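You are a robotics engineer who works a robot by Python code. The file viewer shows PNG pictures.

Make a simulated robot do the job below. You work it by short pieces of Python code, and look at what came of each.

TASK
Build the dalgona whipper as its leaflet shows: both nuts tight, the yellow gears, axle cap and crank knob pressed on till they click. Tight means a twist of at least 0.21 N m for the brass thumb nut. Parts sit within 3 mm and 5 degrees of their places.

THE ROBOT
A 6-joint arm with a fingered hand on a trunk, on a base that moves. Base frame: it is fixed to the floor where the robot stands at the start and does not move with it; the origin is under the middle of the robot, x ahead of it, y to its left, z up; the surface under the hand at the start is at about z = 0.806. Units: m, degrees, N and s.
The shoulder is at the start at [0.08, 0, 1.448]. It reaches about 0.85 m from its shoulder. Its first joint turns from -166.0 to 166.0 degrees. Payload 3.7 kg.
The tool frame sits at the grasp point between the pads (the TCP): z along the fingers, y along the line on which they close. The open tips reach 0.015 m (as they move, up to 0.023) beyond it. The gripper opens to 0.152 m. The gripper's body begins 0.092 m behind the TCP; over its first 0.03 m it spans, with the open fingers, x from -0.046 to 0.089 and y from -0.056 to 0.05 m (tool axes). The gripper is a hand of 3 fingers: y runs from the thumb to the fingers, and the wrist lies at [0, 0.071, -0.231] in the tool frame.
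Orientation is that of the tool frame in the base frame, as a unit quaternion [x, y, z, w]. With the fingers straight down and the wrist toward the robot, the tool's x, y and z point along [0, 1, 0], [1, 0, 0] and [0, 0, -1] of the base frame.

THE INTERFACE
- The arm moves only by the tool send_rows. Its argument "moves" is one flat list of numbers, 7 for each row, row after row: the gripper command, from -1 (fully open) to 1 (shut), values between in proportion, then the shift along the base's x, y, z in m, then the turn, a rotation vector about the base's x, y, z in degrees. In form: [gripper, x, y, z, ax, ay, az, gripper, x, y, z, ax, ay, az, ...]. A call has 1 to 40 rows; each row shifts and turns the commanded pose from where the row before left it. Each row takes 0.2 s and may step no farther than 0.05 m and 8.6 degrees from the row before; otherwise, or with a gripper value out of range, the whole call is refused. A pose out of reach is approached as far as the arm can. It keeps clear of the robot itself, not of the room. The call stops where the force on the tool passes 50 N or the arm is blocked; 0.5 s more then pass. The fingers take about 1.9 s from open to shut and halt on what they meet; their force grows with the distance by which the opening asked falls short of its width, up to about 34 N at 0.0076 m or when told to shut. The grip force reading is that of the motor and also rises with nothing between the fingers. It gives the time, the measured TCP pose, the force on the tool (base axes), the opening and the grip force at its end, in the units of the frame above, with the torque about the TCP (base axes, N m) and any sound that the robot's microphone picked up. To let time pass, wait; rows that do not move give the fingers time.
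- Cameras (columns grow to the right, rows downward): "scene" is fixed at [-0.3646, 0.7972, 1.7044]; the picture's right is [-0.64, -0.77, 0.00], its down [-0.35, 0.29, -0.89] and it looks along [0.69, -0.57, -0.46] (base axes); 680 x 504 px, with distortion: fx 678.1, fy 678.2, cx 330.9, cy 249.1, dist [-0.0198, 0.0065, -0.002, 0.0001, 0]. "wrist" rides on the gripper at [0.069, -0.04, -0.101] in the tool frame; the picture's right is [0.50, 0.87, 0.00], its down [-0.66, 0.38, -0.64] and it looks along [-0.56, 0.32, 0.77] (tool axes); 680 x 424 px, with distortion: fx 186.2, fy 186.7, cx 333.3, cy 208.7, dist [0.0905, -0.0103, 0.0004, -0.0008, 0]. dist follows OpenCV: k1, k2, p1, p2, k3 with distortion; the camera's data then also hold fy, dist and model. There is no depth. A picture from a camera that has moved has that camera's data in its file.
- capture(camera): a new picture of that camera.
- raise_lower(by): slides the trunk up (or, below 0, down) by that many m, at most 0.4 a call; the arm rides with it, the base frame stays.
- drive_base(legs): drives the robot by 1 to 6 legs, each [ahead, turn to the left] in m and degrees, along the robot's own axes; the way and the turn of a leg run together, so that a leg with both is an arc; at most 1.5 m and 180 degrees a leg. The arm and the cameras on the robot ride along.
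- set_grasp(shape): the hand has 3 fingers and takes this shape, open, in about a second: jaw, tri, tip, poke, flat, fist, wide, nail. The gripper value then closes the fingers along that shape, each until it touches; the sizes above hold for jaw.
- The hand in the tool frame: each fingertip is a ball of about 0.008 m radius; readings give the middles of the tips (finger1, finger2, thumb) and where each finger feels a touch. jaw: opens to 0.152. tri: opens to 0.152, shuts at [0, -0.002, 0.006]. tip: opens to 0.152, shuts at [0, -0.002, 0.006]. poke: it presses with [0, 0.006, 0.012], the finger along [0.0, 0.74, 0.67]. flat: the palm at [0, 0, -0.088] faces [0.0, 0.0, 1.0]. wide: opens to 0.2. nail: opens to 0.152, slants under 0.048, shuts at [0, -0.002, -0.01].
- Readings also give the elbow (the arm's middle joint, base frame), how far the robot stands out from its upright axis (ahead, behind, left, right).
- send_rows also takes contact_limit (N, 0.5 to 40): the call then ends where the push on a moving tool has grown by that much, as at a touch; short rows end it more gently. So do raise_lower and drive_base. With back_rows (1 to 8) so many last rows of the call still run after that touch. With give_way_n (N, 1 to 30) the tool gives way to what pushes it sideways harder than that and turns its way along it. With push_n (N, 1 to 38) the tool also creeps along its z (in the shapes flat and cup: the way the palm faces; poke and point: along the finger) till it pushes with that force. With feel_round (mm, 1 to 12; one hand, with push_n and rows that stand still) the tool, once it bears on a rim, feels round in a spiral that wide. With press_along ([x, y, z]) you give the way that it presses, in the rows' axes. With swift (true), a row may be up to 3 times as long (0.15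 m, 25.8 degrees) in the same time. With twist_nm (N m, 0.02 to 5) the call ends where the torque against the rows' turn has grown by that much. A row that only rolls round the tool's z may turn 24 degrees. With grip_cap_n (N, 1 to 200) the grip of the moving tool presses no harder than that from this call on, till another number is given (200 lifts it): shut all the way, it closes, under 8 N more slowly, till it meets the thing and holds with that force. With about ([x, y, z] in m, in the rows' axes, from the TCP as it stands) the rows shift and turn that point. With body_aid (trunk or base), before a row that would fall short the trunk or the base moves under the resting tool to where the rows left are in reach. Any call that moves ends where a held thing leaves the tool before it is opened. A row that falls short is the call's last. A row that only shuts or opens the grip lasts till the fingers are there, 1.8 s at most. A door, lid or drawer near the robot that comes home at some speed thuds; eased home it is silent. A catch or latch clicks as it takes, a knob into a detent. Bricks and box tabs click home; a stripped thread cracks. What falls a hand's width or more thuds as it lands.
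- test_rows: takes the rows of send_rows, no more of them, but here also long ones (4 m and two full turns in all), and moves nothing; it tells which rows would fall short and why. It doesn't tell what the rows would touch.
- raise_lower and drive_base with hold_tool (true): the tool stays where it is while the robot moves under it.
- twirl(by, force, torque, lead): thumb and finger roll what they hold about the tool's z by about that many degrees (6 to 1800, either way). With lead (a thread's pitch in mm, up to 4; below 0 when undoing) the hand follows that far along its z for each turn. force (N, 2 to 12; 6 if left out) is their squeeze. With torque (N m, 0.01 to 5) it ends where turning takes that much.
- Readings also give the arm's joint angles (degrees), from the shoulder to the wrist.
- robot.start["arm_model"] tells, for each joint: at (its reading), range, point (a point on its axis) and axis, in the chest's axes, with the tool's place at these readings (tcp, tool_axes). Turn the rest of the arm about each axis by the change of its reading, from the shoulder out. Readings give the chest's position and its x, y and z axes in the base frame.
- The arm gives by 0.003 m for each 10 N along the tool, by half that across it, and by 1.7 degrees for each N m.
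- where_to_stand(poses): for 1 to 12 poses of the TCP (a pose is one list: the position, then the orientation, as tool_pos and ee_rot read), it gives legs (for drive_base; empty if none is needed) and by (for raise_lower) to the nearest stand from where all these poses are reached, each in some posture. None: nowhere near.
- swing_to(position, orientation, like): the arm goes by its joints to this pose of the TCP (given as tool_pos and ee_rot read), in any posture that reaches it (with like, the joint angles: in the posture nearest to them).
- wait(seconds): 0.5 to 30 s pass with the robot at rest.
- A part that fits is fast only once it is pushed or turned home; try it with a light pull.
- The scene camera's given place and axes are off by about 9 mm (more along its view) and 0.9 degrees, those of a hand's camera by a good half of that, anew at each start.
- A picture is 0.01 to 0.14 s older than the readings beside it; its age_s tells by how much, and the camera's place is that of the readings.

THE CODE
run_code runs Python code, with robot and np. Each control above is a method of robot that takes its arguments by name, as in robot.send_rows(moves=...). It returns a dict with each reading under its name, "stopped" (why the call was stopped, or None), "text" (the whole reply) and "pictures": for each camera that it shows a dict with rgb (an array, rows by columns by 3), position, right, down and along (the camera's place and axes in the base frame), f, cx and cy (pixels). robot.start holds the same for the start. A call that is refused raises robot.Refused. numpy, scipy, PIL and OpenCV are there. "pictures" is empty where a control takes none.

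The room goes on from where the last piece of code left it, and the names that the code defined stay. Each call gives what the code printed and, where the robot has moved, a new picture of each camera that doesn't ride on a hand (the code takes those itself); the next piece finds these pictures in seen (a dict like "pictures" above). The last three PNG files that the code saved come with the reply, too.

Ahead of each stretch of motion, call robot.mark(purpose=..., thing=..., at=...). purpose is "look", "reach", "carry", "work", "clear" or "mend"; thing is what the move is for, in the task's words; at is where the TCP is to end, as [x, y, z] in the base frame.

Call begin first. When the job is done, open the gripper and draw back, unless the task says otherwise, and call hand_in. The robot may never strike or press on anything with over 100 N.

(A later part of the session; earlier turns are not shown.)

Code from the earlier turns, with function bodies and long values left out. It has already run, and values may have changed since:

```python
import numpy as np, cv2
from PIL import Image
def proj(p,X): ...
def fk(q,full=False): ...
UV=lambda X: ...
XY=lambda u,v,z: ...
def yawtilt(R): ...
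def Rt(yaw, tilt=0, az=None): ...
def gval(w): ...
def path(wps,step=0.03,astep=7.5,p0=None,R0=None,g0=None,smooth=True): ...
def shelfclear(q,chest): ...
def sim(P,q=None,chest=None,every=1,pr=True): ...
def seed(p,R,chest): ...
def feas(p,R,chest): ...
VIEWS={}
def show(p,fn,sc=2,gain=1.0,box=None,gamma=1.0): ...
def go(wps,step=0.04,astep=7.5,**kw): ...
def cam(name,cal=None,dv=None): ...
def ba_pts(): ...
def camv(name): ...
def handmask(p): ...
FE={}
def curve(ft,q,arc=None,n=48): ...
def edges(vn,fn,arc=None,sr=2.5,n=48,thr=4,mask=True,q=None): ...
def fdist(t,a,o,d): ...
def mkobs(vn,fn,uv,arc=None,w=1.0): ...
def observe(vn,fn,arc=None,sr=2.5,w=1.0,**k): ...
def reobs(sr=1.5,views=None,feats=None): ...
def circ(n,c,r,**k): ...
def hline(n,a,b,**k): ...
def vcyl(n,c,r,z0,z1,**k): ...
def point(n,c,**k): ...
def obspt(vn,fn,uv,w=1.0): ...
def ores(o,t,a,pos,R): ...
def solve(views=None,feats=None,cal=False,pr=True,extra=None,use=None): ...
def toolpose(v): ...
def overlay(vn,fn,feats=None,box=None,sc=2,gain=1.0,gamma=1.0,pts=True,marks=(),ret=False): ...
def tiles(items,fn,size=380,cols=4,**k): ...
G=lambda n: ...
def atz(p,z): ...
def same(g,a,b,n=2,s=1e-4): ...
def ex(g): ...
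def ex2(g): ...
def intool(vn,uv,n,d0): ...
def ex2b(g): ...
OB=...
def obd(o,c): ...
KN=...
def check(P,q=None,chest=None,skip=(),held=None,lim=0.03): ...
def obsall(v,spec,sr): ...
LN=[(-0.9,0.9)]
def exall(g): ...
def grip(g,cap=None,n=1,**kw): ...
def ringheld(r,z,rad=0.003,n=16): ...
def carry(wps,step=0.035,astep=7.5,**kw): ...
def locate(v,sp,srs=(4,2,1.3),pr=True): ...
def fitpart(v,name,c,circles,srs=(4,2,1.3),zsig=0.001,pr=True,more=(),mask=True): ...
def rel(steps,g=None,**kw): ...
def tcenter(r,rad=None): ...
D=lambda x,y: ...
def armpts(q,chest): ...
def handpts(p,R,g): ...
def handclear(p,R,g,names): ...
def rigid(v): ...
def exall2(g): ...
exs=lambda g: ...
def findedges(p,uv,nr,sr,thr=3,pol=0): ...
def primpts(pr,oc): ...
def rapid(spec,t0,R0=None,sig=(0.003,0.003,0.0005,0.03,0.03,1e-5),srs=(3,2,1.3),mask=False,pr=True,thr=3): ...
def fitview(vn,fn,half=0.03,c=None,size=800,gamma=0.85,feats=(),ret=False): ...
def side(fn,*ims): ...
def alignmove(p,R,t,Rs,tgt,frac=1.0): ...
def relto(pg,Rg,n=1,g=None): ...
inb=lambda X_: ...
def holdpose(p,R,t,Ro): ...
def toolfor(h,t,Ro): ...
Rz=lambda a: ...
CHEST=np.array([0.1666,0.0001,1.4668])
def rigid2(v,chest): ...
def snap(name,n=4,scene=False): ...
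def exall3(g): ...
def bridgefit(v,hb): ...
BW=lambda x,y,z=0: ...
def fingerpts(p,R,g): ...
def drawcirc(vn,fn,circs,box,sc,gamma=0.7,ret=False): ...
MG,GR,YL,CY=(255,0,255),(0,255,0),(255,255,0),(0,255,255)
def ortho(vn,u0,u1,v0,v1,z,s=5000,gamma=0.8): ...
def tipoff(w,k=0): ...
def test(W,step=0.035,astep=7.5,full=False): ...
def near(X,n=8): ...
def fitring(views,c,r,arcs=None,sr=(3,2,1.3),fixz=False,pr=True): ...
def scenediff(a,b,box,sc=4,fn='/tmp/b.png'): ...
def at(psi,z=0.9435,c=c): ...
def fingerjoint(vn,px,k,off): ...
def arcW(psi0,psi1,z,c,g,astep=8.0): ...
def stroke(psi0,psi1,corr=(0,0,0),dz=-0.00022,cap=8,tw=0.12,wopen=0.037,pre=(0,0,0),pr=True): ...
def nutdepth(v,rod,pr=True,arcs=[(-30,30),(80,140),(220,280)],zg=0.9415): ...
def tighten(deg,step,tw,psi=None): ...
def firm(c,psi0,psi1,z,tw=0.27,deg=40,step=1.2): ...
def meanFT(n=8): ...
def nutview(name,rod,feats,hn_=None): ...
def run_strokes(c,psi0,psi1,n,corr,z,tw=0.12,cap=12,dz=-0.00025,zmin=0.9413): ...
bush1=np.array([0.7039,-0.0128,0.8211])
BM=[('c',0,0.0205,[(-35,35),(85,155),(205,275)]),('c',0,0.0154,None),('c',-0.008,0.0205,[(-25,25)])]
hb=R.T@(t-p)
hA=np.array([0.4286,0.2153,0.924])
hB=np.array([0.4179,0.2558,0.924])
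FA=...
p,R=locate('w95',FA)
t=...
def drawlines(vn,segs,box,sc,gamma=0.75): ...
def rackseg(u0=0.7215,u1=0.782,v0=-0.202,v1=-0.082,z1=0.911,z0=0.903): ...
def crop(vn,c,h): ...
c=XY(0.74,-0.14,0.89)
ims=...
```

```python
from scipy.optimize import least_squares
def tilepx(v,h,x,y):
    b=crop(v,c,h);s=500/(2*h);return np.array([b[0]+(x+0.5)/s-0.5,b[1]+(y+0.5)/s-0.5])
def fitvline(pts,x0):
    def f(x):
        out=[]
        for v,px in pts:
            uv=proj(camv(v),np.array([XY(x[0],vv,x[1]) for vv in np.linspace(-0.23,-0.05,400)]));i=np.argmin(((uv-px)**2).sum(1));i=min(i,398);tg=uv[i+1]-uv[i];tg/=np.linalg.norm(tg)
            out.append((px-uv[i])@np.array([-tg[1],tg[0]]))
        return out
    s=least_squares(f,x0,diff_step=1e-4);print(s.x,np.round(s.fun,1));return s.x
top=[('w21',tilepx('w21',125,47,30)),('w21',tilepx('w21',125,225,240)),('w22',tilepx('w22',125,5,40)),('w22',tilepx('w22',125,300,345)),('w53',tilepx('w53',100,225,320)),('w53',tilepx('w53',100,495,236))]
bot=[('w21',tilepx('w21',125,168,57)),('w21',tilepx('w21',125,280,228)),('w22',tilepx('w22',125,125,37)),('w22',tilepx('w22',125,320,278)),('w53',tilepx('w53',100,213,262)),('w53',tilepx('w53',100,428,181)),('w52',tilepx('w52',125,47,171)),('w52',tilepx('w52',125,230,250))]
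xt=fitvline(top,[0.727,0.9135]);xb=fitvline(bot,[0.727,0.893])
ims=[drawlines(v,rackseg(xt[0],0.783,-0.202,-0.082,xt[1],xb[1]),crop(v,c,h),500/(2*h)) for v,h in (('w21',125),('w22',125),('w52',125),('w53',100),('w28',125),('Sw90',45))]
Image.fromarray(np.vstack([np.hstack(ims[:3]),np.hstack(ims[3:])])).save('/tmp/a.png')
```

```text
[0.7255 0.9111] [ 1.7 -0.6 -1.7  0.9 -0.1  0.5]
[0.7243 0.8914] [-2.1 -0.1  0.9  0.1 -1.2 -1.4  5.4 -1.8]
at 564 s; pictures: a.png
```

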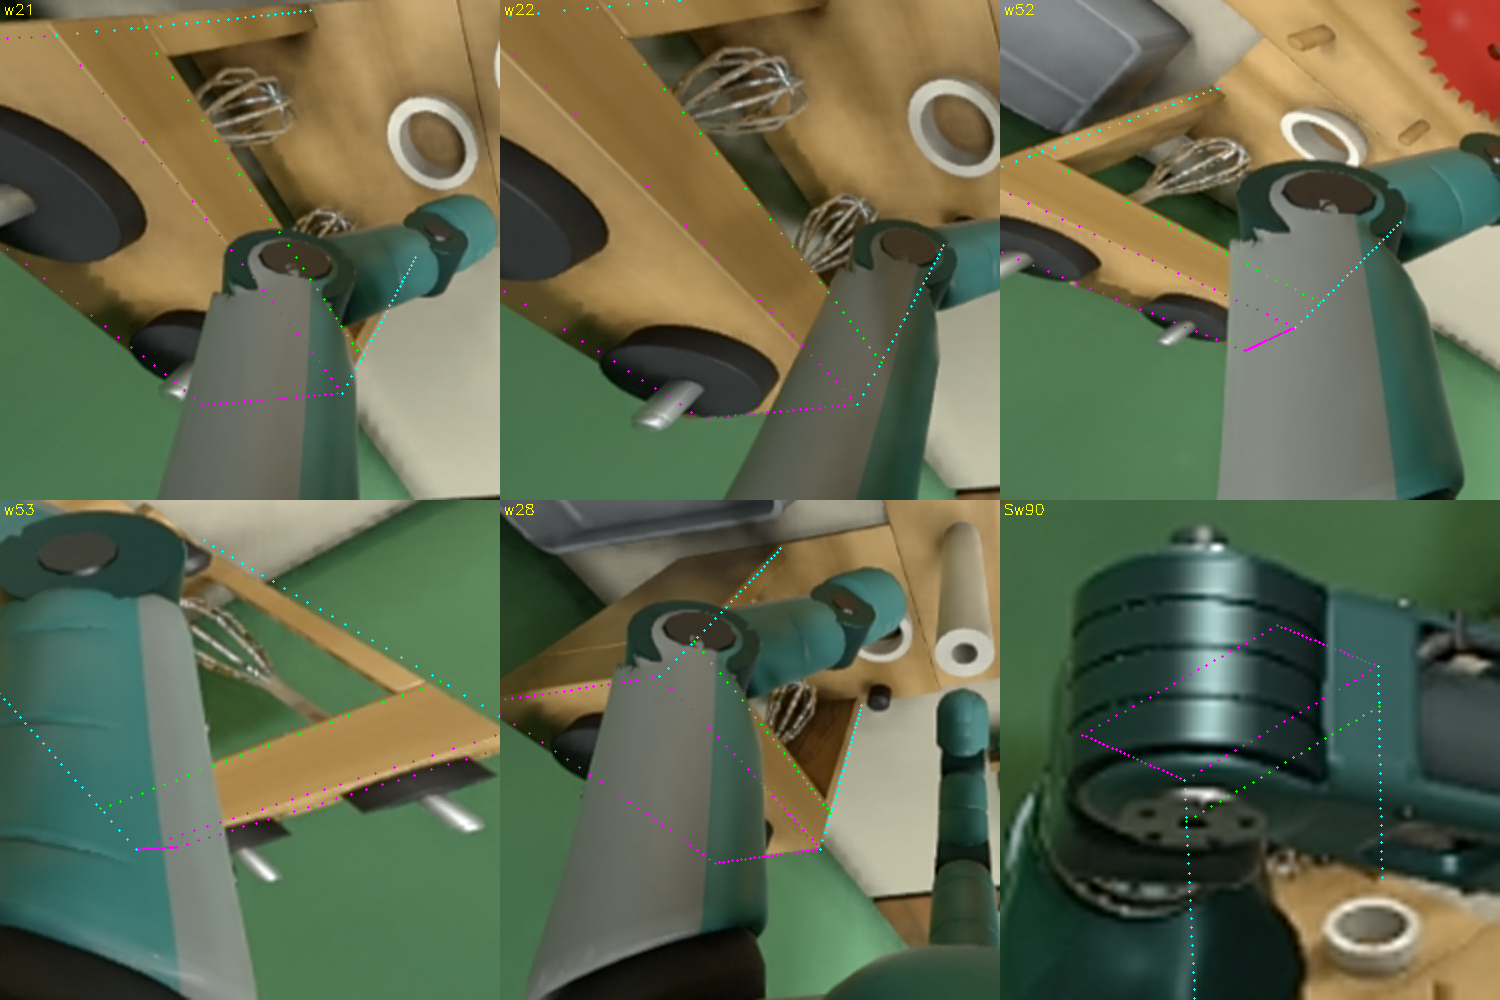

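```python
_obd=obd
def obd(o,c):
    if o[0]=='B':
        x=np.array(UV(c));lo=np.array([o[1],o[3],o[5]]);hi=np.array([o[2],o[4],o[6]]);d=np.maximum(lo-x,x-hi)
        return np.linalg.norm(np.maximum(d,0)) if d.max()>0 else d.max()
    return _obd(o,c)
OB.pop('rack');OB['rackTop']=('B',0.7245,0.783,-0.202,-0.082,0.891,0.9115);OB['rackL']=('b',0.7245,0.783,-0.090,-0.082,0.911);OB['rackR']=('b',0.7245,0.783,-0.202,-0.194,0.911);OB['rackF']=('b',0.664,0.783,-0.202,-0.082,0.805)
def handS():
    L=[]
    for a in (30,150,270):
        d=np.array([np.cos(np.radians(a)),np.sin(np.radians(a)),0]);L+=[(d*0.037+[0,0,-0.106],0.016),(d*0.030+[0,0,-0.124],0.019)]
    L+=[(np.array([0,0.004,-0.122]),0.034),(np.array([0,0.018,-0.128]),0.032),(np.array([0,0.012,-0.158]),0.036),(np.array([0.074,-0.043,-0.108]),0.015),(np.array([0.055,-0.032,-0.122]),0.014)]
    return L
def armpts(q,chest):
    p,R,pts=fk(q,True); p=p+chest; pts=pts+chest
    ax=np.cross(pts[5]-pts[4],pts[6]-pts[5]); ax/=np.linalg.norm(ax)
    L=[(p+R@c,r) for c,r in handS()]+[(pts[6],0.036),(pts[5]+ax*0.018,0.035),(pts[5]-ax*0.018,0.035)]
    for s in np.linspace(0.25,1,4): L.append((pts[4]*s+pts[5]*(1-s),0.046))
    L.append((pts[3],0.06))
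    return L
def fingerpts(p,R,g,ks=(0,1,2)):
    r=0.008+0.076*(1-g)/2; rs=[k[0] for k in KN]
    kn=[np.interp(r,rs,[k[1][j] for k in KN]) for j in (0,1)]; dp=[np.interp(r,rs,[k[2][j] for k in KN]) for j in (0,1)];L=[]
    for k in ks:
        a=(30,150,270)[k];d=np.array([np.cos(np.radians(a)),np.sin(np.radians(a)),0])
        dk=[r+0.0175,-0.013] if (k<2 and r<0.05) else dp
        ch=np.array([[0.04,-0.10,0.013],[*kn,0.013],[*dk,0.0105],[r,0.006,0.0085]])
        for i in range(3):
            for s in (0,.2,.4,.6,.8) if i<1 else (0,1/3,2/3) if i<2 else (0,.5,1):
                c=ch[i]*(1-s)+ch[i+1]*s; L.append((p+R@(d*c[0]+np.array([0,0,c[1]])),c[2]))
    return L
def drawhand(vn,g,sc=4,h=75):
    w=VIEWS[vn];q=camv('S'+vn);p,R=toolpose(vn);box=crop('S'+vn,p-R[:,2]*0.12,h);im=overlay('S'+vn,None,[],box,sc,gamma=0.6,ret=True,pts=False)
    for c_,r_ in armpts(w['q'],CHEST)+fingerpts(p,R,g):
        uv=proj(q,c_);d=(c_-q['position'])@q['along'];cv2.circle(im,tuple(int(x) for x in (uv-box[:2]+0.5)*sc),int(r_/d*q['f']*sc),(255,0,255),1)
    return im
ims=[drawhand('w95',gval(0.054),3.2,80),drawhand('w53',gval(0.07),3.2,80),drawhand('w82',gval(0.024),3.2,80),drawhand('w67',gval(0.022),3.2,80),drawhand('w75',gval(0.037),3.2,80),drawhand('w90',gval(0.042),3.2,80)]
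Image.fromarray(np.vstack([np.hstack(ims[:3]),np.hstack(ims[3:])])).save('/tmp/a.png')
```

```text
Traceback (most recent call last):
  File "code169", line 37, in <module>
    ims=[drawhand('w95',gval(0.054),3.2,80),drawhand('w53',gval(0.07),3.2,80),drawhand('w82',gval(0.024),3.2,80),drawhand('w67',gval(0.022),3.2,80),drawhand('w75',gval(0.037),3.2,80),drawhand('w90',gval(0.042),3.2,80)]
                                                                                                                                                    ~~~~~~~~^^^^^^^^^^^^^^^^^^^^^^^^^^
  File "code169", line 33, in drawhand
    w=VIEWS[vn];q=camv('S'+vn);p,R=toolpose(vn);box=crop('S'+vn,p-R[:,2]*0.12,h);im=overlay('S'+vn,None,[],box,sc,gamma=0.6,ret=True,pts=False)
                  ~~~~^^^^^^^^
  File "code15", line 5, in camv
    def camv(name): return cam(name,None,DV.get(name))
                           ~~~^^^^^^^^^^^^^^^^^^^^^^^^
  File "code13", line 4, in cam
    p=VIEWS[name] if isinstance(name,str) else name; cal=CAL if cal is None else cal
      ~~~~~^^^^^^
KeyError: 'Sw75'
at 564 s; pictures: none, as the robot has not moved
```

```python
ims=[drawhand('w95',gval(0.054),3.2,80),drawhand('w53',gval(0.07),3.2,80),drawhand('w82',gval(0.024),3.2,80),drawhand('w67',gval(0.022),3.2,80),drawhand('w44',gval(0.037),3.2,80),drawhand('w90',gval(0.042),3.2,80)]
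Image.fromarray(np.vstack([np.hstack(ims[:3]),np.hstack(ims[3:])])).save('/tmp/a.png')
```

```text
at 564 s; pictures: a.png
```

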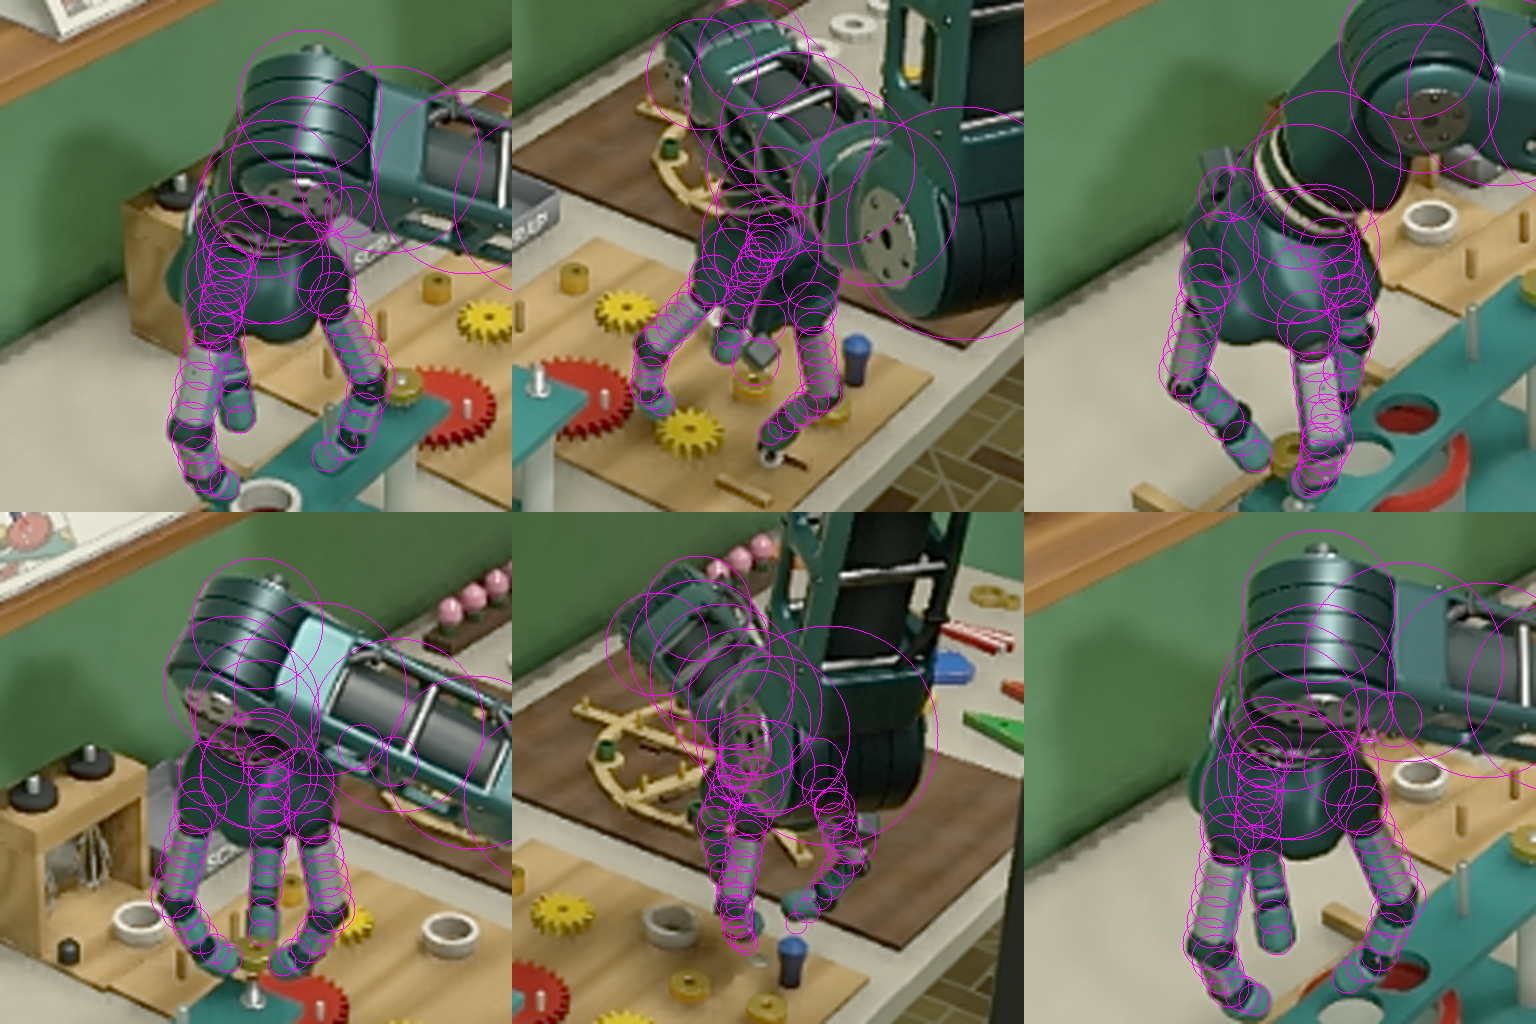

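```python
def handS():
    L=[]
    for a in (30,150,270):
        d=np.array([np.cos(np.radians(a)),np.sin(np.radians(a)),0]);L+=[(d*0.037+[0,0,-0.106],0.016),(d*0.030+[0,0,-0.124],0.019),(-d*0.033+[0,0,-0.106],0.017),(-d*0.026+[0,0,-0.120],0.021)]
    L+=[(np.array([0,0.004,-0.124]),0.036),(np.array([0,0.018,-0.128]),0.032),(np.array([0,0.012,-0.158]),0.036),(np.array([0.074,-0.043,-0.108]),0.015),(np.array([0.055,-0.032,-0.122]),0.014)]
    return L
az=191.35
def planB(tau,delta,psi=131.35,z=0.8243):
    Rg=Rt(psi,tau,az);ctr=np.array(XY(UV(bush1)[0]-delta,UV(bush1)[1],z-0.006));pg=ctr-Rg@np.array([0,0,0.006])
    W=[((0.50,0.15,0.975),Rt(150,5,az),gval(0.054)),((0.57,0.05,0.915),Rt(137,10,az),gval(0.054)),(pg+XY(-0.04,0,0.052),Rt(psi,10,az),gval(0.054)),(pg+XY(-0.012,0,0.028),Rt(psi,tau+3,az),gval(0.054),0.015),(pg+XY(-0.004,0,0.012),Rt(psi,tau+1,az),gval(0.052),0.01),(pg,Rg,gval(0.052),0.007)]
    return W,pg,Rg
for tau,delta in ((0,0.003),(2,0.002),(3,0.002),(4,0.001)):
    W,pg,Rg=planB(tau,delta);print(tau,delta,pg)
    test(W);check(path(W,0.04),chest=CHEST,lim=0.015,skip=['mat','table'])
```

```text
0 0.003 [ 0.701  -0.0134  0.8243]
18 rows: every row is in reach
fingertips at the last pose, as now bent (base frame): [[0.667, -0.018, 0.819], [0.712, 0.021, 0.819], [0.724, -0.038, 0.819]]
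rows 18 joint margin (np.float64(13.6), 0, 'j6') end q [  -6.   24.   48.  -40.  -53. -106.]
   {'axle/finger': (-0.005, 2), 'rackR/finger': (-0.0033, 18), 'rackL/finger': (-0.0001, 18), 'rackTop/finger': (0.0007, 18), 'rackTop/arm': (0.003, 18), 'bush1/finger': (0.0032, 17), 'cap/finger': (0.0039, 18), 'wh2/arm': (0.0044, 18), 'rackF/finger': (0.0048, 18), 'nutR/finger': (0.0053, 5), 'shelf/arm': (0.0058, 14), 'wh1/finger': (0.0069, 18), 'br0/finger': (0.007, 5), 'peg1/finger': (0.0089, 18), 'rodR/finger': (0.0108, 5), 'rackR/arm': (0.0148, 18)}
2 0.002 [ 0.7017 -0.0132  0.8243]
18 rows: every row is in reach
fingertips at the last pose, as now bent (base frame): [[0.668, -0.018, 0.818], [0.713, 0.021, 0.82], [0.725, -0.038, 0.82]]
rows 18 joint margin (np.float64(13.6), 0, 'j6') end q [  -5.   22.   50.  -41.  -52. -106.]
   {'axle/finger': (-0.005, 2), 'rackR/finger': (-0.0023, 18), 'rackL/finger': (0.0006, 18), 'rackTop/finger': (0.0015, 18), 'bush1/finger': (0.0038, 17), 'cap/finger': (0.0042, 18), 'rackTop/arm': (0.0052, 18), 'nutR/finger': (0.0053, 5), 'rackF/finger': (0.0054, 18), 'br0/finger': (0.007, 5), 'wh2/arm': (0.0071, 18), 'wh1/finger': (0.0078, 18), 'peg1/finger': (0.0085, 18), 'shelf/arm': (0.0097, 14), 'rodR/finger': (0.0108, 5)}
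3 0.002 [ 0.7016 -0.0133  0.8243]
18 rows: every row is in reach
fingertips at the last pose, as now bent (base frame): [[0.668, -0.018, 0.817], [0.713, 0.021, 0.82], [0.725, -0.038, 0.82]]
rows 18 joint margin (np.float64(13.6), 0, 'j6') end q [  -5.   22.   52.  -41.  -52. -105.]
   {'axle/finger': (-0.005, 2), 'rackR/finger': (-0.0014, 18), 'rackL/finger': (0.0014, 18), 'rackTop/finger': (0.0024, 18), 'bush1/finger': (0.0039, 17), 'cap/finger': (0.0044, 18), 'nutR/finger': (0.0053, 5), 'rackF/finger': (0.0057, 18), 'rackTop/arm': (0.0065, 18), 'br0/finger': (0.007, 5), 'peg1/finger': (0.0083, 18), 'wh1/finger': (0.0087, 18), 'wh2/arm': (0.0089, 18), 'rodR/finger': (0.0108, 5), 'shelf/arm': (0.0122, 14)}
4 0.001 [ 0.7025 -0.0131  0.8243]
18 rows: every row is in reach
fingertips at the last pose, as now bent (base frame): [[0.669, -0.018, 0.817], [0.714, 0.021, 0.82], [0.726, -0.038, 0.82]]
rows 18 joint margin (np.float64(13.6), 0, 'j6') end q [  -5.   21.   52.  -41.  -51. -105.]
   {'axle/finger': (-0.005, 2), 'rackR/finger': (-0.0014, 18), 'rackL/finger': (0.0014, 18), 'rackTop/finger': (0.0024, 18), 'bush1/finger': (0.0044, 18), 'cap/finger': (0.0046, 18), 'nutR/finger': (0.0053, 5), 'rackF/finger': (0.006, 18), 'br0/finger': (0.007, 5), 'rackTop/arm': (0.0074, 18), 'peg1/finger': (0.0083, 18), 'wh1/finger': (0.0087, 18), 'wh2/arm': (0.0099, 18), 'rodR/finger': (0.0108, 5), 'shelf/arm': (0.0146, 14)}
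at 564 s; pictures: scene
```

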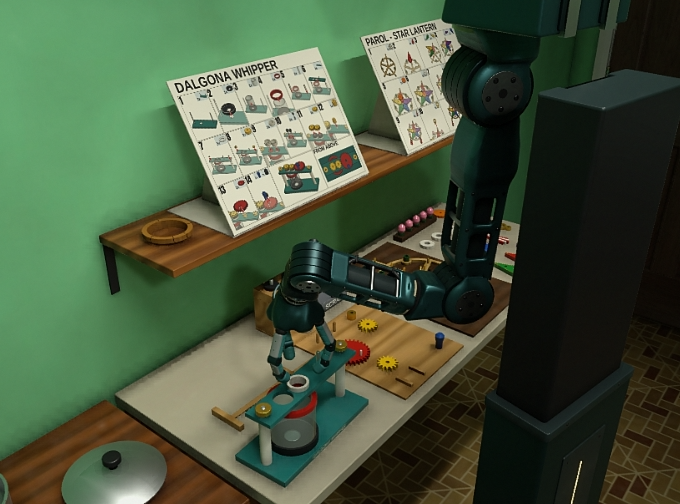

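```python
def clear(p,R,g,names,arm=True):
    S=fingerpts(p,R,g)+([(p+R@c_,r_) for c_,r_ in handS()] if arm else [])
    return {n:min(obd(OB[n],c_)-r_ for c_,r_ in S) for n in names}
res=[]
for psi in (122,125,128,131):
  for tau in (4,5.5):
    for azt in (176,191):
      for du in (0.003,0.004):
        for dv in (0,0.0015):
            Rg=Rt(psi,tau,azt);ctr=np.array(XY(UV(bush1)[0]-du,UV(bush1)[1]+dv,0.8183));pg=ctr-Rg@np.array([0,0,0.006])
            cl=clear(pg,Rg,gval(0.049),['rackR','rackL','rackTop','cap','bush1','rackF'])
            res.append((min(cl['rackR'],cl['rackL'],cl['rackTop'],cl['cap']),psi,tau,azt,du,dv,{k:round(v*1000,1) for k,v in cl.items()}))
res.sort(key=lambda x:-x[0])
for x_ in res[:8]: print(x_)
for x_ in [x_ for x_ in res if x_[2]==4][:6]: print(x_)
```

```text
(np.float64(0.004241392314765136), 128, 5.5, 191, 0.004, 0, {'rackR': np.float64(6.6), 'rackL': np.float64(4.3), 'rackTop': np.float64(4.2), 'cap': np.float64(7.2), 'bush1': np.float64(1.3), 'rackF': np.float64(6.2)})
(np.float64(0.003658786351511867), 131, 5.5, 191, 0.004, 0, {'rackR': np.float64(3.7), 'rackL': np.float64(5.5), 'rackTop': np.float64(6.7), 'cap': np.float64(6.4), 'bush1': np.float64(1.5), 'rackF': np.float64(6.4)})
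(np.float64(0.0036191416499931194), 131, 5.5, 191, 0.004, 0.0015, {'rackR': np.float64(3.6), 'rackL': np.float64(4.8), 'rackTop': np.float64(6.7), 'cap': np.float64(5.2), 'bush1': np.float64(0.2), 'rackF': np.float64(6.4)})
(np.float64(0.003481979632428812), 131, 5.5, 176, 0.004, 0, {'rackR': np.float64(3.5), 'rackL': np.float64(4.6), 'rackTop': np.float64(6.8), 'cap': np.float64(5.7), 'bush1': np.float64(1.6), 'rackF': np.float64(5.6)})
(np.float64(0.003481979632428701), 131, 5.5, 176, 0.004, 0.0015, {'rackR': np.float64(3.5), 'rackL': np.float64(4.0), 'rackTop': np.float64(6.8), 'cap': np.float64(4.4), 'bush1': np.float64(0.2), 'rackF': np.float64(5.6)})
(np.float64(0.0033492883871014626), 128, 5.5, 191, 0.004, 0.0015, {'rackR': np.float64(6.4), 'rackL': np.float64(3.3), 'rackTop': np.float64(4.2), 'cap': np.float64(6.0), 'bush1': np.float64(0.4), 'rackF': np.float64(6.2)})
(np.float64(0.003287240551349052), 128, 5.5, 191, 0.003, 0, {'rackR': np.float64(5.6), 'rackL': np.float64(3.5), 'rackTop': np.float64(3.3), 'cap': np.float64(7.1), 'bush1': np.float64(1.8), 'rackF': np.float64(6.2)})
(np.float64(0.00321195698227965), 128, 5.5, 176, 0.004, 0, {'rackR': np.float64(6.3), 'rackL': np.float64(3.2), 'rackTop': np.float64(4.4), 'cap': np.float64(6.5), 'bush1': np.float64(1.4), 'rackF': np.float64(5.8)})
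(np.float64(0.002785619024016585), 128, 4, 191, 0.004, 0, {'rackR': np.float64(5.1), 'rackL': np.float64(3.1), 'rackTop': np.float64(2.8), 'cap': np.float64(6.9), 'bush1': np.float64(1.4), 'rackF': np.float64(5.8)})
(np.float64(0.0023416669682257175), 128, 4, 176, 0.004, 0, {'rackR': np.float64(4.9), 'rackL': np.float64(2.3), 'rackTop': np.float64(3.0), 'cap': np.float64(6.4), 'bush1': np.float64(1.4), 'rackF': np.float64(5.5)})
(np.float64(0.0021680069511961185), 131, 4, 191, 0.004, 0, {'rackR': np.float64(2.2), 'rackL': np.float64(4.2), 'rackTop': np.float64(5.2), 'cap': np.float64(6.1), 'bush1': np.float64(1.6), 'rackF': np.float64(5.9)})
(np.float64(0.002155923745886995), 128, 4, 191, 0.004, 0.0015, {'rackR': np.float64(4.9), 'rackL': np.float64(2.2), 'rackTop': np.float64(2.8), 'cap': np.float64(5.6), 'bush1': np.float64(0.4), 'rackF': np.float64(5.8)})
(np.float64(0.0021237585653642987), 131, 4, 191, 0.004, 0.0015, {'rackR': np.float64(2.1), 'rackL': np.float64(3.5), 'rackTop': np.float64(5.2), 'cap': np.float64(4.8), 'bush1': np.float64(0.2), 'rackF': np.float64(5.9)})
(np.float64(0.0020146268644503588), 131, 4, 176, 0.004, 0, {'rackR': np.float64(2.0), 'rackL': np.float64(3.6), 'rackTop': np.float64(5.3), 'cap': np.float64(5.6), 'bush1': np.float64(1.6), 'rackF': np.float64(5.4)})
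at 564 s; pictures: none, as the robot has not moved
```

```python
psi,tau=129.5,4.5
Rg=Rt(psi,tau,az);ctr=np.array(XY(UV(bush1)[0]-0.0035,UV(bush1)[1],0.8183));pg=ctr-Rg@np.array([0,0,0.006])
robot.mark(purpose='reach',thing='second white bushing',at=list(pg))
W=[((0.49,0.19,0.988),Rt(156,4,az),gval(0.054)),((0.545,0.11,0.965),Rt(143,9,az),gval(0.052)),((0.60,0.03,0.91),Rt(133,12,az),gval(0.05)),(pg+XY(-0.042,0,0.052),Rt(psi,11,az),gval(0.05)),(pg+XY(-0.015,0,0.028),Rt(psi,tau+3,az),gval(0.05),0.015)]
t=test(W);check(path(W,0.04),chest=CHEST,lim=0.015,skip=['mat','table'])
if 'every row' in t:
    r=go(W,0.04)
    snap('w96',scene=True);p,R=toolpose('w96');print(p,yawtilt(R))
    x2=fitring(['w96'],bush1,0.0205,fixz=True);xi=fitring(['w96'],bush1,0.0154,fixz=True);print(UV(x2[:3])-UV(p))
    Image.fromarray(drawlines('w96',rackseg(0.7245,0.783,-0.202,-0.082,0.9115,0.891),(0,0,680,424),2)).save('/tmp/a.png')
```

```text
15 rows: every row is in reach
fingertips at the last pose, as now bent (base frame): [[0.652, -0.02, 0.843], [0.698, 0.017, 0.849], [0.708, -0.042, 0.849]]
rows 14 joint margin (np.float64(13.6), 0, 'j6') end q [  -5.   13.   70.  -38.  -57. -108.]
   {'peg1/finger': (0.0125, 14)}
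t 567.5 p [ 0.6842 -0.0153  0.8535] yaw 129.49 tilt 7.54 F [0.9, -0.7, -0.1] T [-0.01, -0.02, -0.01] w 0.0494 gf 0.1 q [-5.3, 12.6, 0.0, 70.9, -38.2, -57.6, -108.3] STOP: None
   > joints allow a turn about the tool's z of: [120.0, -40.0]
[ 0.684  -0.0151  0.8529] (np.float64(129.49319695027296), np.float64(7.4833388497076445))
ring [ 0.7037 -0.0124  0.8211  0.0206] [('w96', 44, 0.1)]
ring [ 0.7037 -0.0124  0.8211  0.0155] [('w96', 46, 0.04)]
[ 0.0198 -0.0013 -0.0318]
at 567 s; pictures: scene, a.png
```

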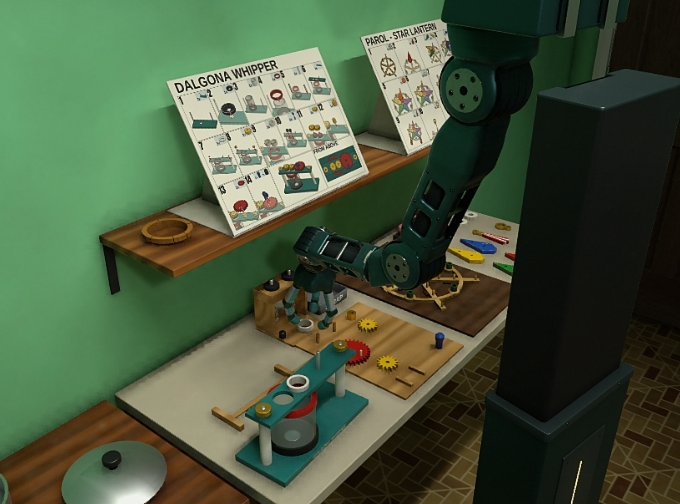

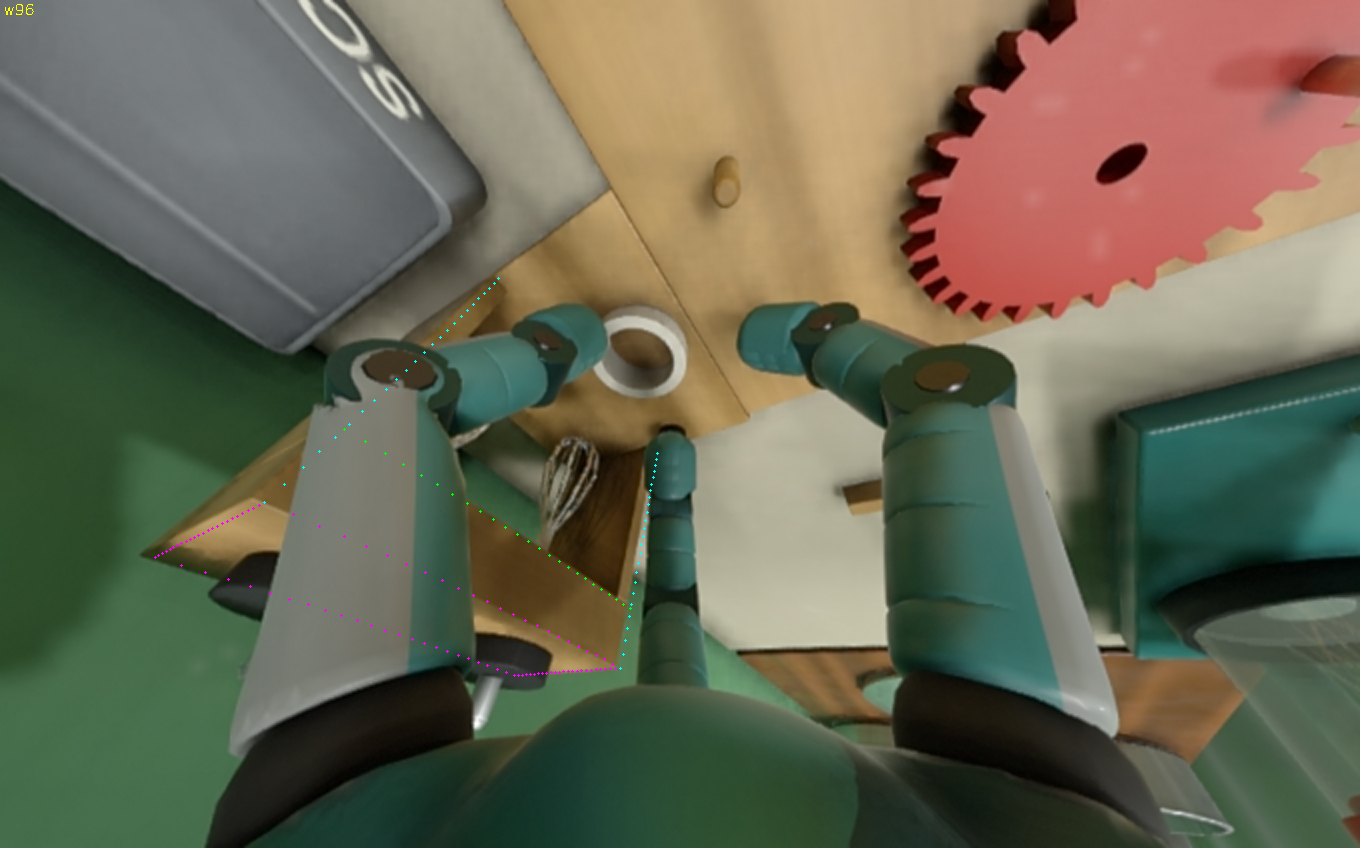

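```python
ctr=np.array(XY(UV(x2[:3])[0]-0.003,UV(x2[:3])[1],0.8183));pg=ctr-Rg@np.array([0,0,0.006])
W=[(pg+XY(-0.003,0,0.013),Rt(psi,tau+1,az),gval(0.05),0.01),(pg,Rg,gval(0.05),0.007)]
check(path(W,0.04),chest=CHEST,lim=0.008,skip=['mat','table'])
r=go(W,0.04,contact_limit=3)
snap('w97',scene=True);p,R=toolpose('w97');print(p-pg,yawtilt(R))
x2=fitring(['w97'],bush1,0.0205,fixz=True);print(UV(x2[:3])-UV(p))
show(VIEWS['w97'],'/tmp/a.png',2)
```

```text
rows 5 joint margin (np.float64(51.2), 5, 'j4') end q [  -5.   20.   53.  -42.  -52. -103.]
   {'bush1/finger': (0.0022, 5), 'rackL/finger': (0.0029, 5), 'rackR/finger': (0.0031, 5), 'rackTop/finger': (0.0035, 5), 'cap/finger': (0.0058, 5), 'rackF/finger': (0.006, 5), 'peg1/finger': (0.0061, 5)}
t 569.3 p [ 0.7005 -0.0125  0.8241] yaw 129.55 tilt 4.30 F [0.5, -0.6, -0.8] T [-0.01, 0.01, 0.01] w 0.0494 gf 0.1 q [-5.5, 20.6, 0.0, 52.9, -41.7, -52.4, -102.6] STOP: None
   > joints allow a turn about the tool's z of: [40.0, -40.0]
[0.0004 0.0003 0.    ] (np.float64(129.53280241748146), np.float64(4.376890112983438))
ring [ 0.7037 -0.0125  0.8211  0.0206] [('w97', 48, 0.06)]
[ 0.003  -0.0003 -0.0032]
at 569 s; pictures: scene, a.png
```

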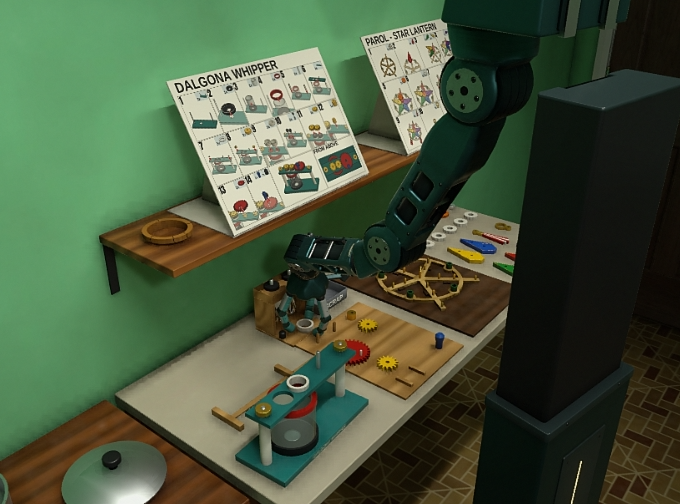

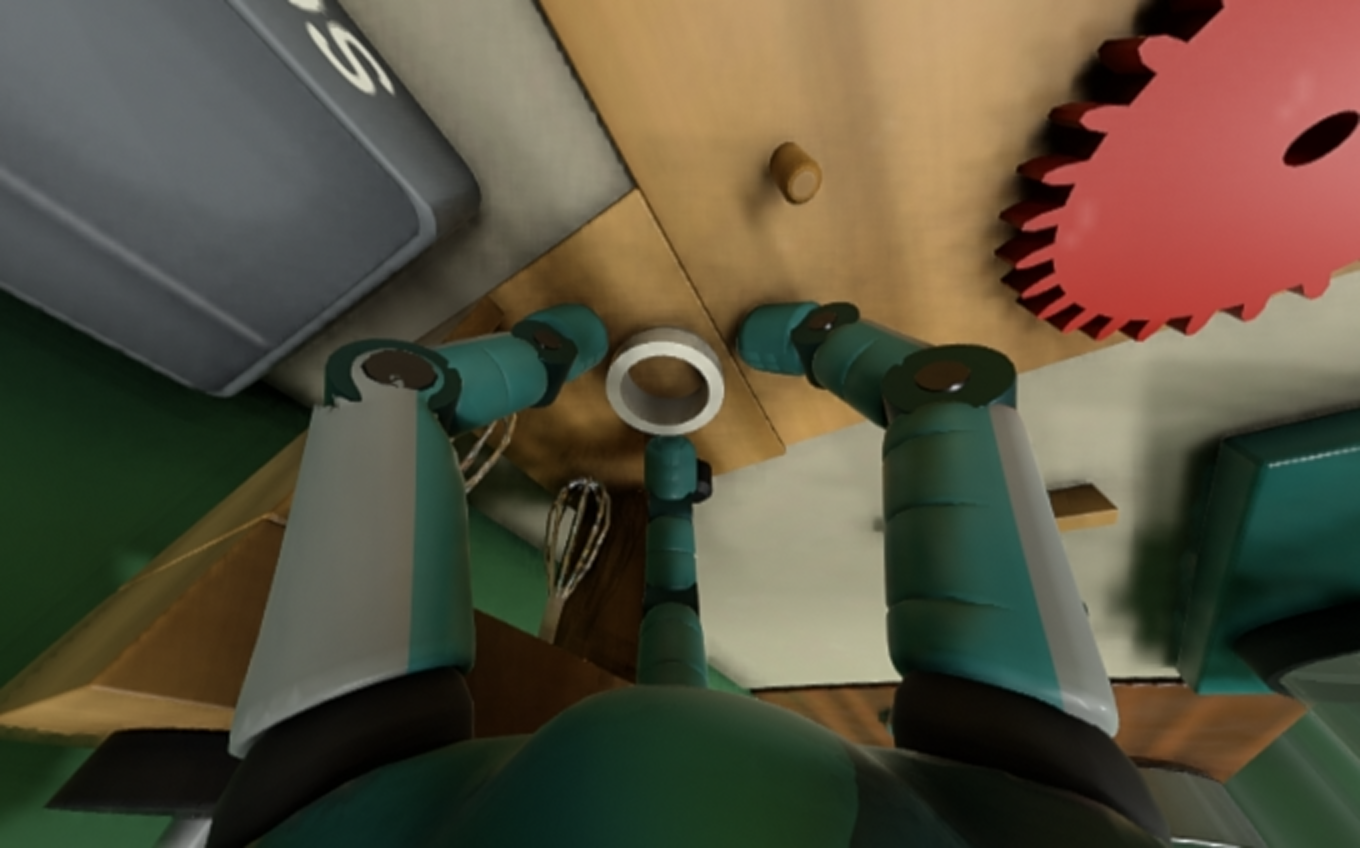

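```python
r=grip(1.0,cap=9,n=2)
print(tcenter(r))
snap('w98');p,R=toolpose('w98');c_=tcenter(r)
t,Ro=rapid({'w98':BM},np.r_[(p+R@np.array([c_[0],c_[1],0.003]))[:2],0.8211],sig=(0.002,0.002,0.0003,0.03,0.03,1e-5));hB_=holdpose(p,R,t,Ro);print(hB_[0],UV(t))
fitview('w98','/tmp/a.png',0.035)
```

```text
t 570.6 p [ 0.7003 -0.0125  0.8241] yaw 129.66 tilt 4.39 F [-0.5, -1.1, -0.1] T [0.0, 0.01, 0.02] w 0.035 gf 9.6 q [-5.5, 20.5, 0.0, 53.0, -41.7, -52.4, -102.7] STOP: None
   > mean force: [0.09, -0.43, 0.02]
   > touch: [[0.018, 0.0098, 0.0055], [-0.0159, 0.0097, 0.0057], [0.0003, -0.0185, 0.006]]
   > joints allow a turn about the tool's z of: [40.0, -40.0]
   tips [[0.0232, 0.0135, 0.0061], [-0.0218, 0.0131, 0.006], [-0.0001, -0.0235, 0.0065]]
[0.0011 0.0007 0.0192]
fit [ 0.6998 -0.0119  0.8214] axis [-0.0205 -0.0036  0.9998] yaw -0.00 sd [0.1  0.16 0.23 7.74 9.15 0.01] [('w98', 'c', 30, 0.08), ('w98', 'c', 48, 0.08), ('w98', 'c', 7, 0.18)]
[-0.0001  0.0012  0.0027] [ 0.6837 -0.1494  0.8214]
at 571 s; pictures: scene, a.png
```

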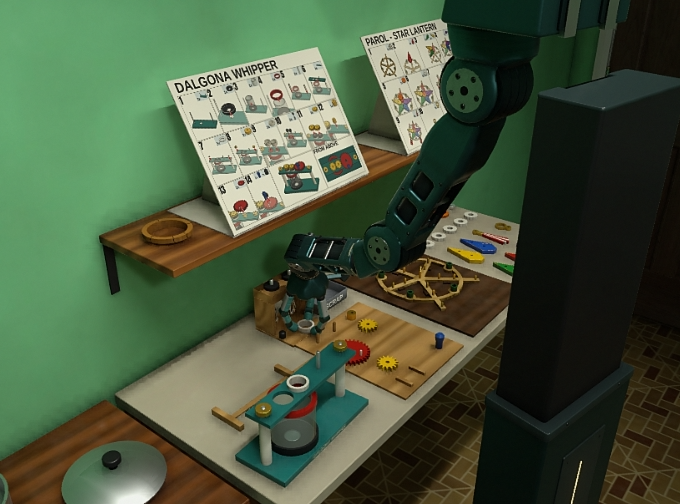

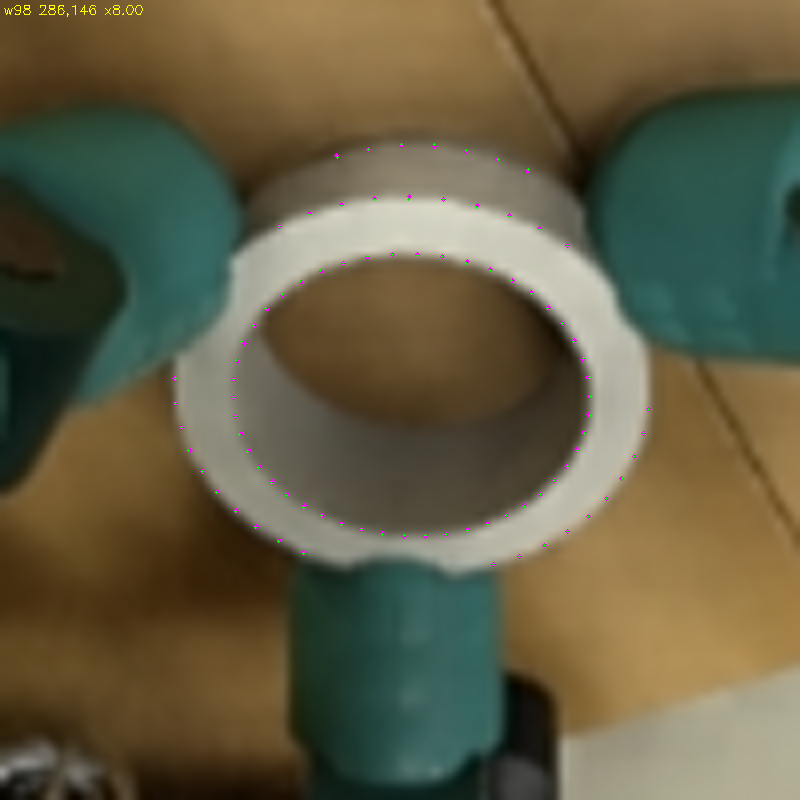

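```python
robot.mark(purpose='carry',thing='second white bushing',at=[hB[0],hB[1],0.94])
hb=hB_[0];Rrel=R.T   # bushing frame (upright) in the tool frame
held=[(hb+Rrel@np.array([0.016*np.cos(a),0.016*np.sin(a),-z]),0.005) for a in np.radians(np.arange(0,360,45)) for z in (0.004,0.011)]
for dpsi in (42,48,54):
    Rg=Rz(dpsi)@R;pt=hB+[0,0,0.016+0.007]-Rg@hb
    print(dpsi,yawtilt(Rg),clear(pt-[0,0,0.0095],Rg,gval(0.048),['nutL','bushA','rodL']))
Rg=Rz(46)@R;pt=hB+[0,0,0.016+0.007]-Rg@hb
W=[(p+XY(-0.003,0,0.014),Rt(psi,6,az),1.0,0.008),(p+XY(-0.016,0,0.038),Rt(psi,10,az),1.0,0.015),(p+XY(-0.05,0.005,0.062),Rt(psi+2,13,az),1.0),((0.575,0.08,0.945),Rt(142,11,205),1.0),((0.50,0.21,0.985),Rt(164,6,225),1.0),(pt+[0.012,0,0.018],Rg,1.0),(pt,Rg,1.0,0.015)]
t=test(W);check(path(W,0.035),chest=CHEST,lim=0.012,skip=['bush1','mat','table'],held=held)
```

```text
42 (np.float64(171.598751424743), np.float64(4.378908553978406)) {'nutL': np.float64(-0.003078722861983828), 'bushA': np.float64(0.003922637566496766), 'rodL': np.float64(0.0016043985789000077)}
48 (np.float64(177.598751424743), np.float64(4.37890855397849)) {'nutL': np.float64(-0.002382510429242303), 'bushA': np.float64(0.0006780804036216719), 'rodL': np.float64(0.003645581263181657)}
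54 (np.float64(183.59875142474297), np.float64(4.378908553978406)) {'nutL': np.float64(-0.0005358170830725012), 'bushA': np.float64(-0.0025835526954045354), 'rodL': np.float64(0.006647141569253234)}
20 rows: every row is in reach
fingertips at the last pose, as now bent (base frame): [[0.406, 0.233, 0.942], [0.409, 0.278, 0.945], [0.444, 0.253, 0.945]]
rows 20 joint margin (np.float64(22.1), 18, 'j6') end q [ -69.   -5.  114.  -39.  -91. -112.]
   {'rackF/held': (0.0004, 0), 'bushA/held': (0.0022, 20), 'rackF/finger': (0.004, 0), 'br7/held': (0.007, 20), 'br8/held': (0.007, 20), 'br9/held': (0.007, 20), 'br10/held': (0.007, 20), 'rackR/finger': (0.0073, 0), 'br11/held': (0.0073, 20), 'br6/held': (0.0079, 20), 'rackTop/finger': (0.0085, 0), 'rackTop/arm': (0.0091, 0), 'br7/finger': (0.0106, 20), 'br8/finger': (0.0106, 20), 'br9/finger': (0.0106, 20), 'br10/finger': (0.011, 20), 'bushA/finger': (0.011, 20)}
at 571 s; pictures: scene
```

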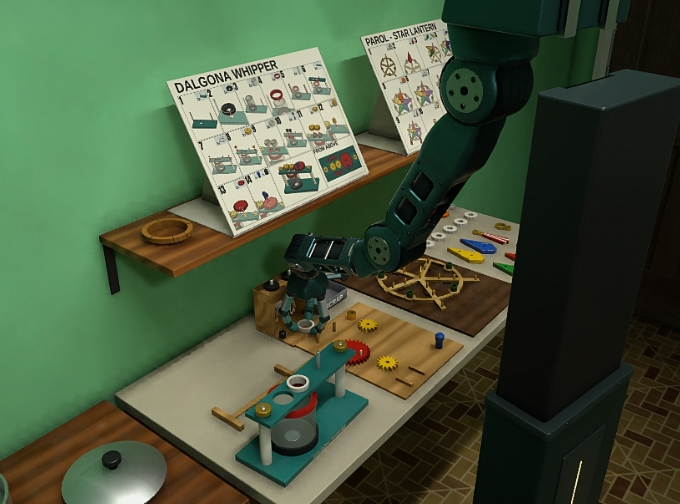

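```python
for dpsi in (42,46,49,52,55):
    Rg=Rz(dpsi)@R;pt=hB+[0,0,0.014]-Rg@hb
    print(dpsi,round(yawtilt(Rg)[0]),[{k:round(float(v)*1000,1) for k,v in clear(pt,Rg,gval(w_),['nutL','bushA'],False).items()} for w_ in (0.037,0.043)])
```

```text
42 172 [{'nutL': -0.4, 'bushA': 3.4}, {'nutL': -1.9, 'bushA': 3.6}]
46 176 [{'nutL': 0.2, 'bushA': 1.6}, {'nutL': -1.4, 'bushA': 1.6}]
49 179 [{'nutL': 0.9, 'bushA': 0.3}, {'nutL': -0.7, 'bushA': 0.1}]
52 182 [{'nutL': 1.7, 'bushA': -1.0}, {'nutL': 0.1, 'bushA': -1.4}]
55 185 [{'nutL': 2.7, 'bushA': -2.3}, {'nutL': 1.2, 'bushA': -2.9}]
at 571 s; pictures: none, as the robot has not moved
```

```python
Rg=Rz(47.5)@R;pt=hB+[0,0,0.016+0.007]-Rg@hb
W=[(p+XY(-0.003,0,0.014),Rt(psi,6,az),1.0,0.008),(p+XY(-0.016,0,0.038),Rt(psi,10,az),1.0,0.015),(p+XY(-0.05,0.005,0.062),Rt(psi+2,13,az),1.0),((0.575,0.08,0.945),Rt(142,11,205),1.0),((0.50,0.21,0.985),Rt(164,6,225),1.0),(pt+[0.012,0,0.02],Rg,1.0),(pt+[0,0,0.002],Rg,1.0,0.015)]
r=carry(W);OB.pop('bush1')
FE['bushA']=dict(FE['hA']);FE['bushA']['par']=np.array([0.4288,0.2149,0.932,0.0154])
FB={'bF':LN,'bB':LN,'bushA':None,'baseB':LN}
snap('w99',scene=True);p,R=locate('w99',FB)
t,Ro=rapid({'w99':BM},p+R@hb,R@Rrel,sig=(0.001,0.001,0.0005,0.03,0.03,1e-5),srs=(2,1.3));print('in hand',R.T@(t-p),'off',t-hB)
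overlay('w99','/tmp/b.png',None,None,2);fitview('w99','/tmp/a.png',0.04,feats=['hB'])
```

```text
t 575.1 p [0.4203 0.2556 0.9516] yaw 176.84 tilt 4.63 F [0.5, -0.3, -0.8] T [0.03, -0.02, 0.01] w 0.0352 gf 8.8 q [-69.5, -5.4, 0.0, 114.9, -39.1, -90.5, -113.1] STOP: None
   > touch: [[0.0181, 0.0101, 0.0058], [-0.0171, 0.0101, 0.0066], [0.0007, -0.0193, 0.006]]
   > joints allow a turn about the tool's z of: [40.0, -50.0]
w99 dtool mm [-0.7 -0.2 -0.3] deg [-0.03  0.12 -0.02] sd [0.1 0.2 0.2]
   {'bF': (20, 0.26), 'bB': (19, 0.15), 'bushA': (46, 0.13), 'baseB': (12, 0.45)}
   tool [0.4191 0.2557 0.9512] yaw 176.86 tilt 4.58 z axis [ 0.0471  0.0644 -0.9968]
fit [0.4181 0.256  0.9487] axis [-0.0214 -0.014   0.9997] yaw 47.25 sd [0.11 0.2  0.29 8.25 8.97 0.01] [('w99', 'c', 30, 0.08), ('w99', 'c', 48, 0.08), ('w99', 'c', 7, 0.17)]
in hand [-0.0001  0.0011  0.0025] off [0.0002 0.0002 0.0247]
at 575 s; pictures: scene, b.png, a.png
```

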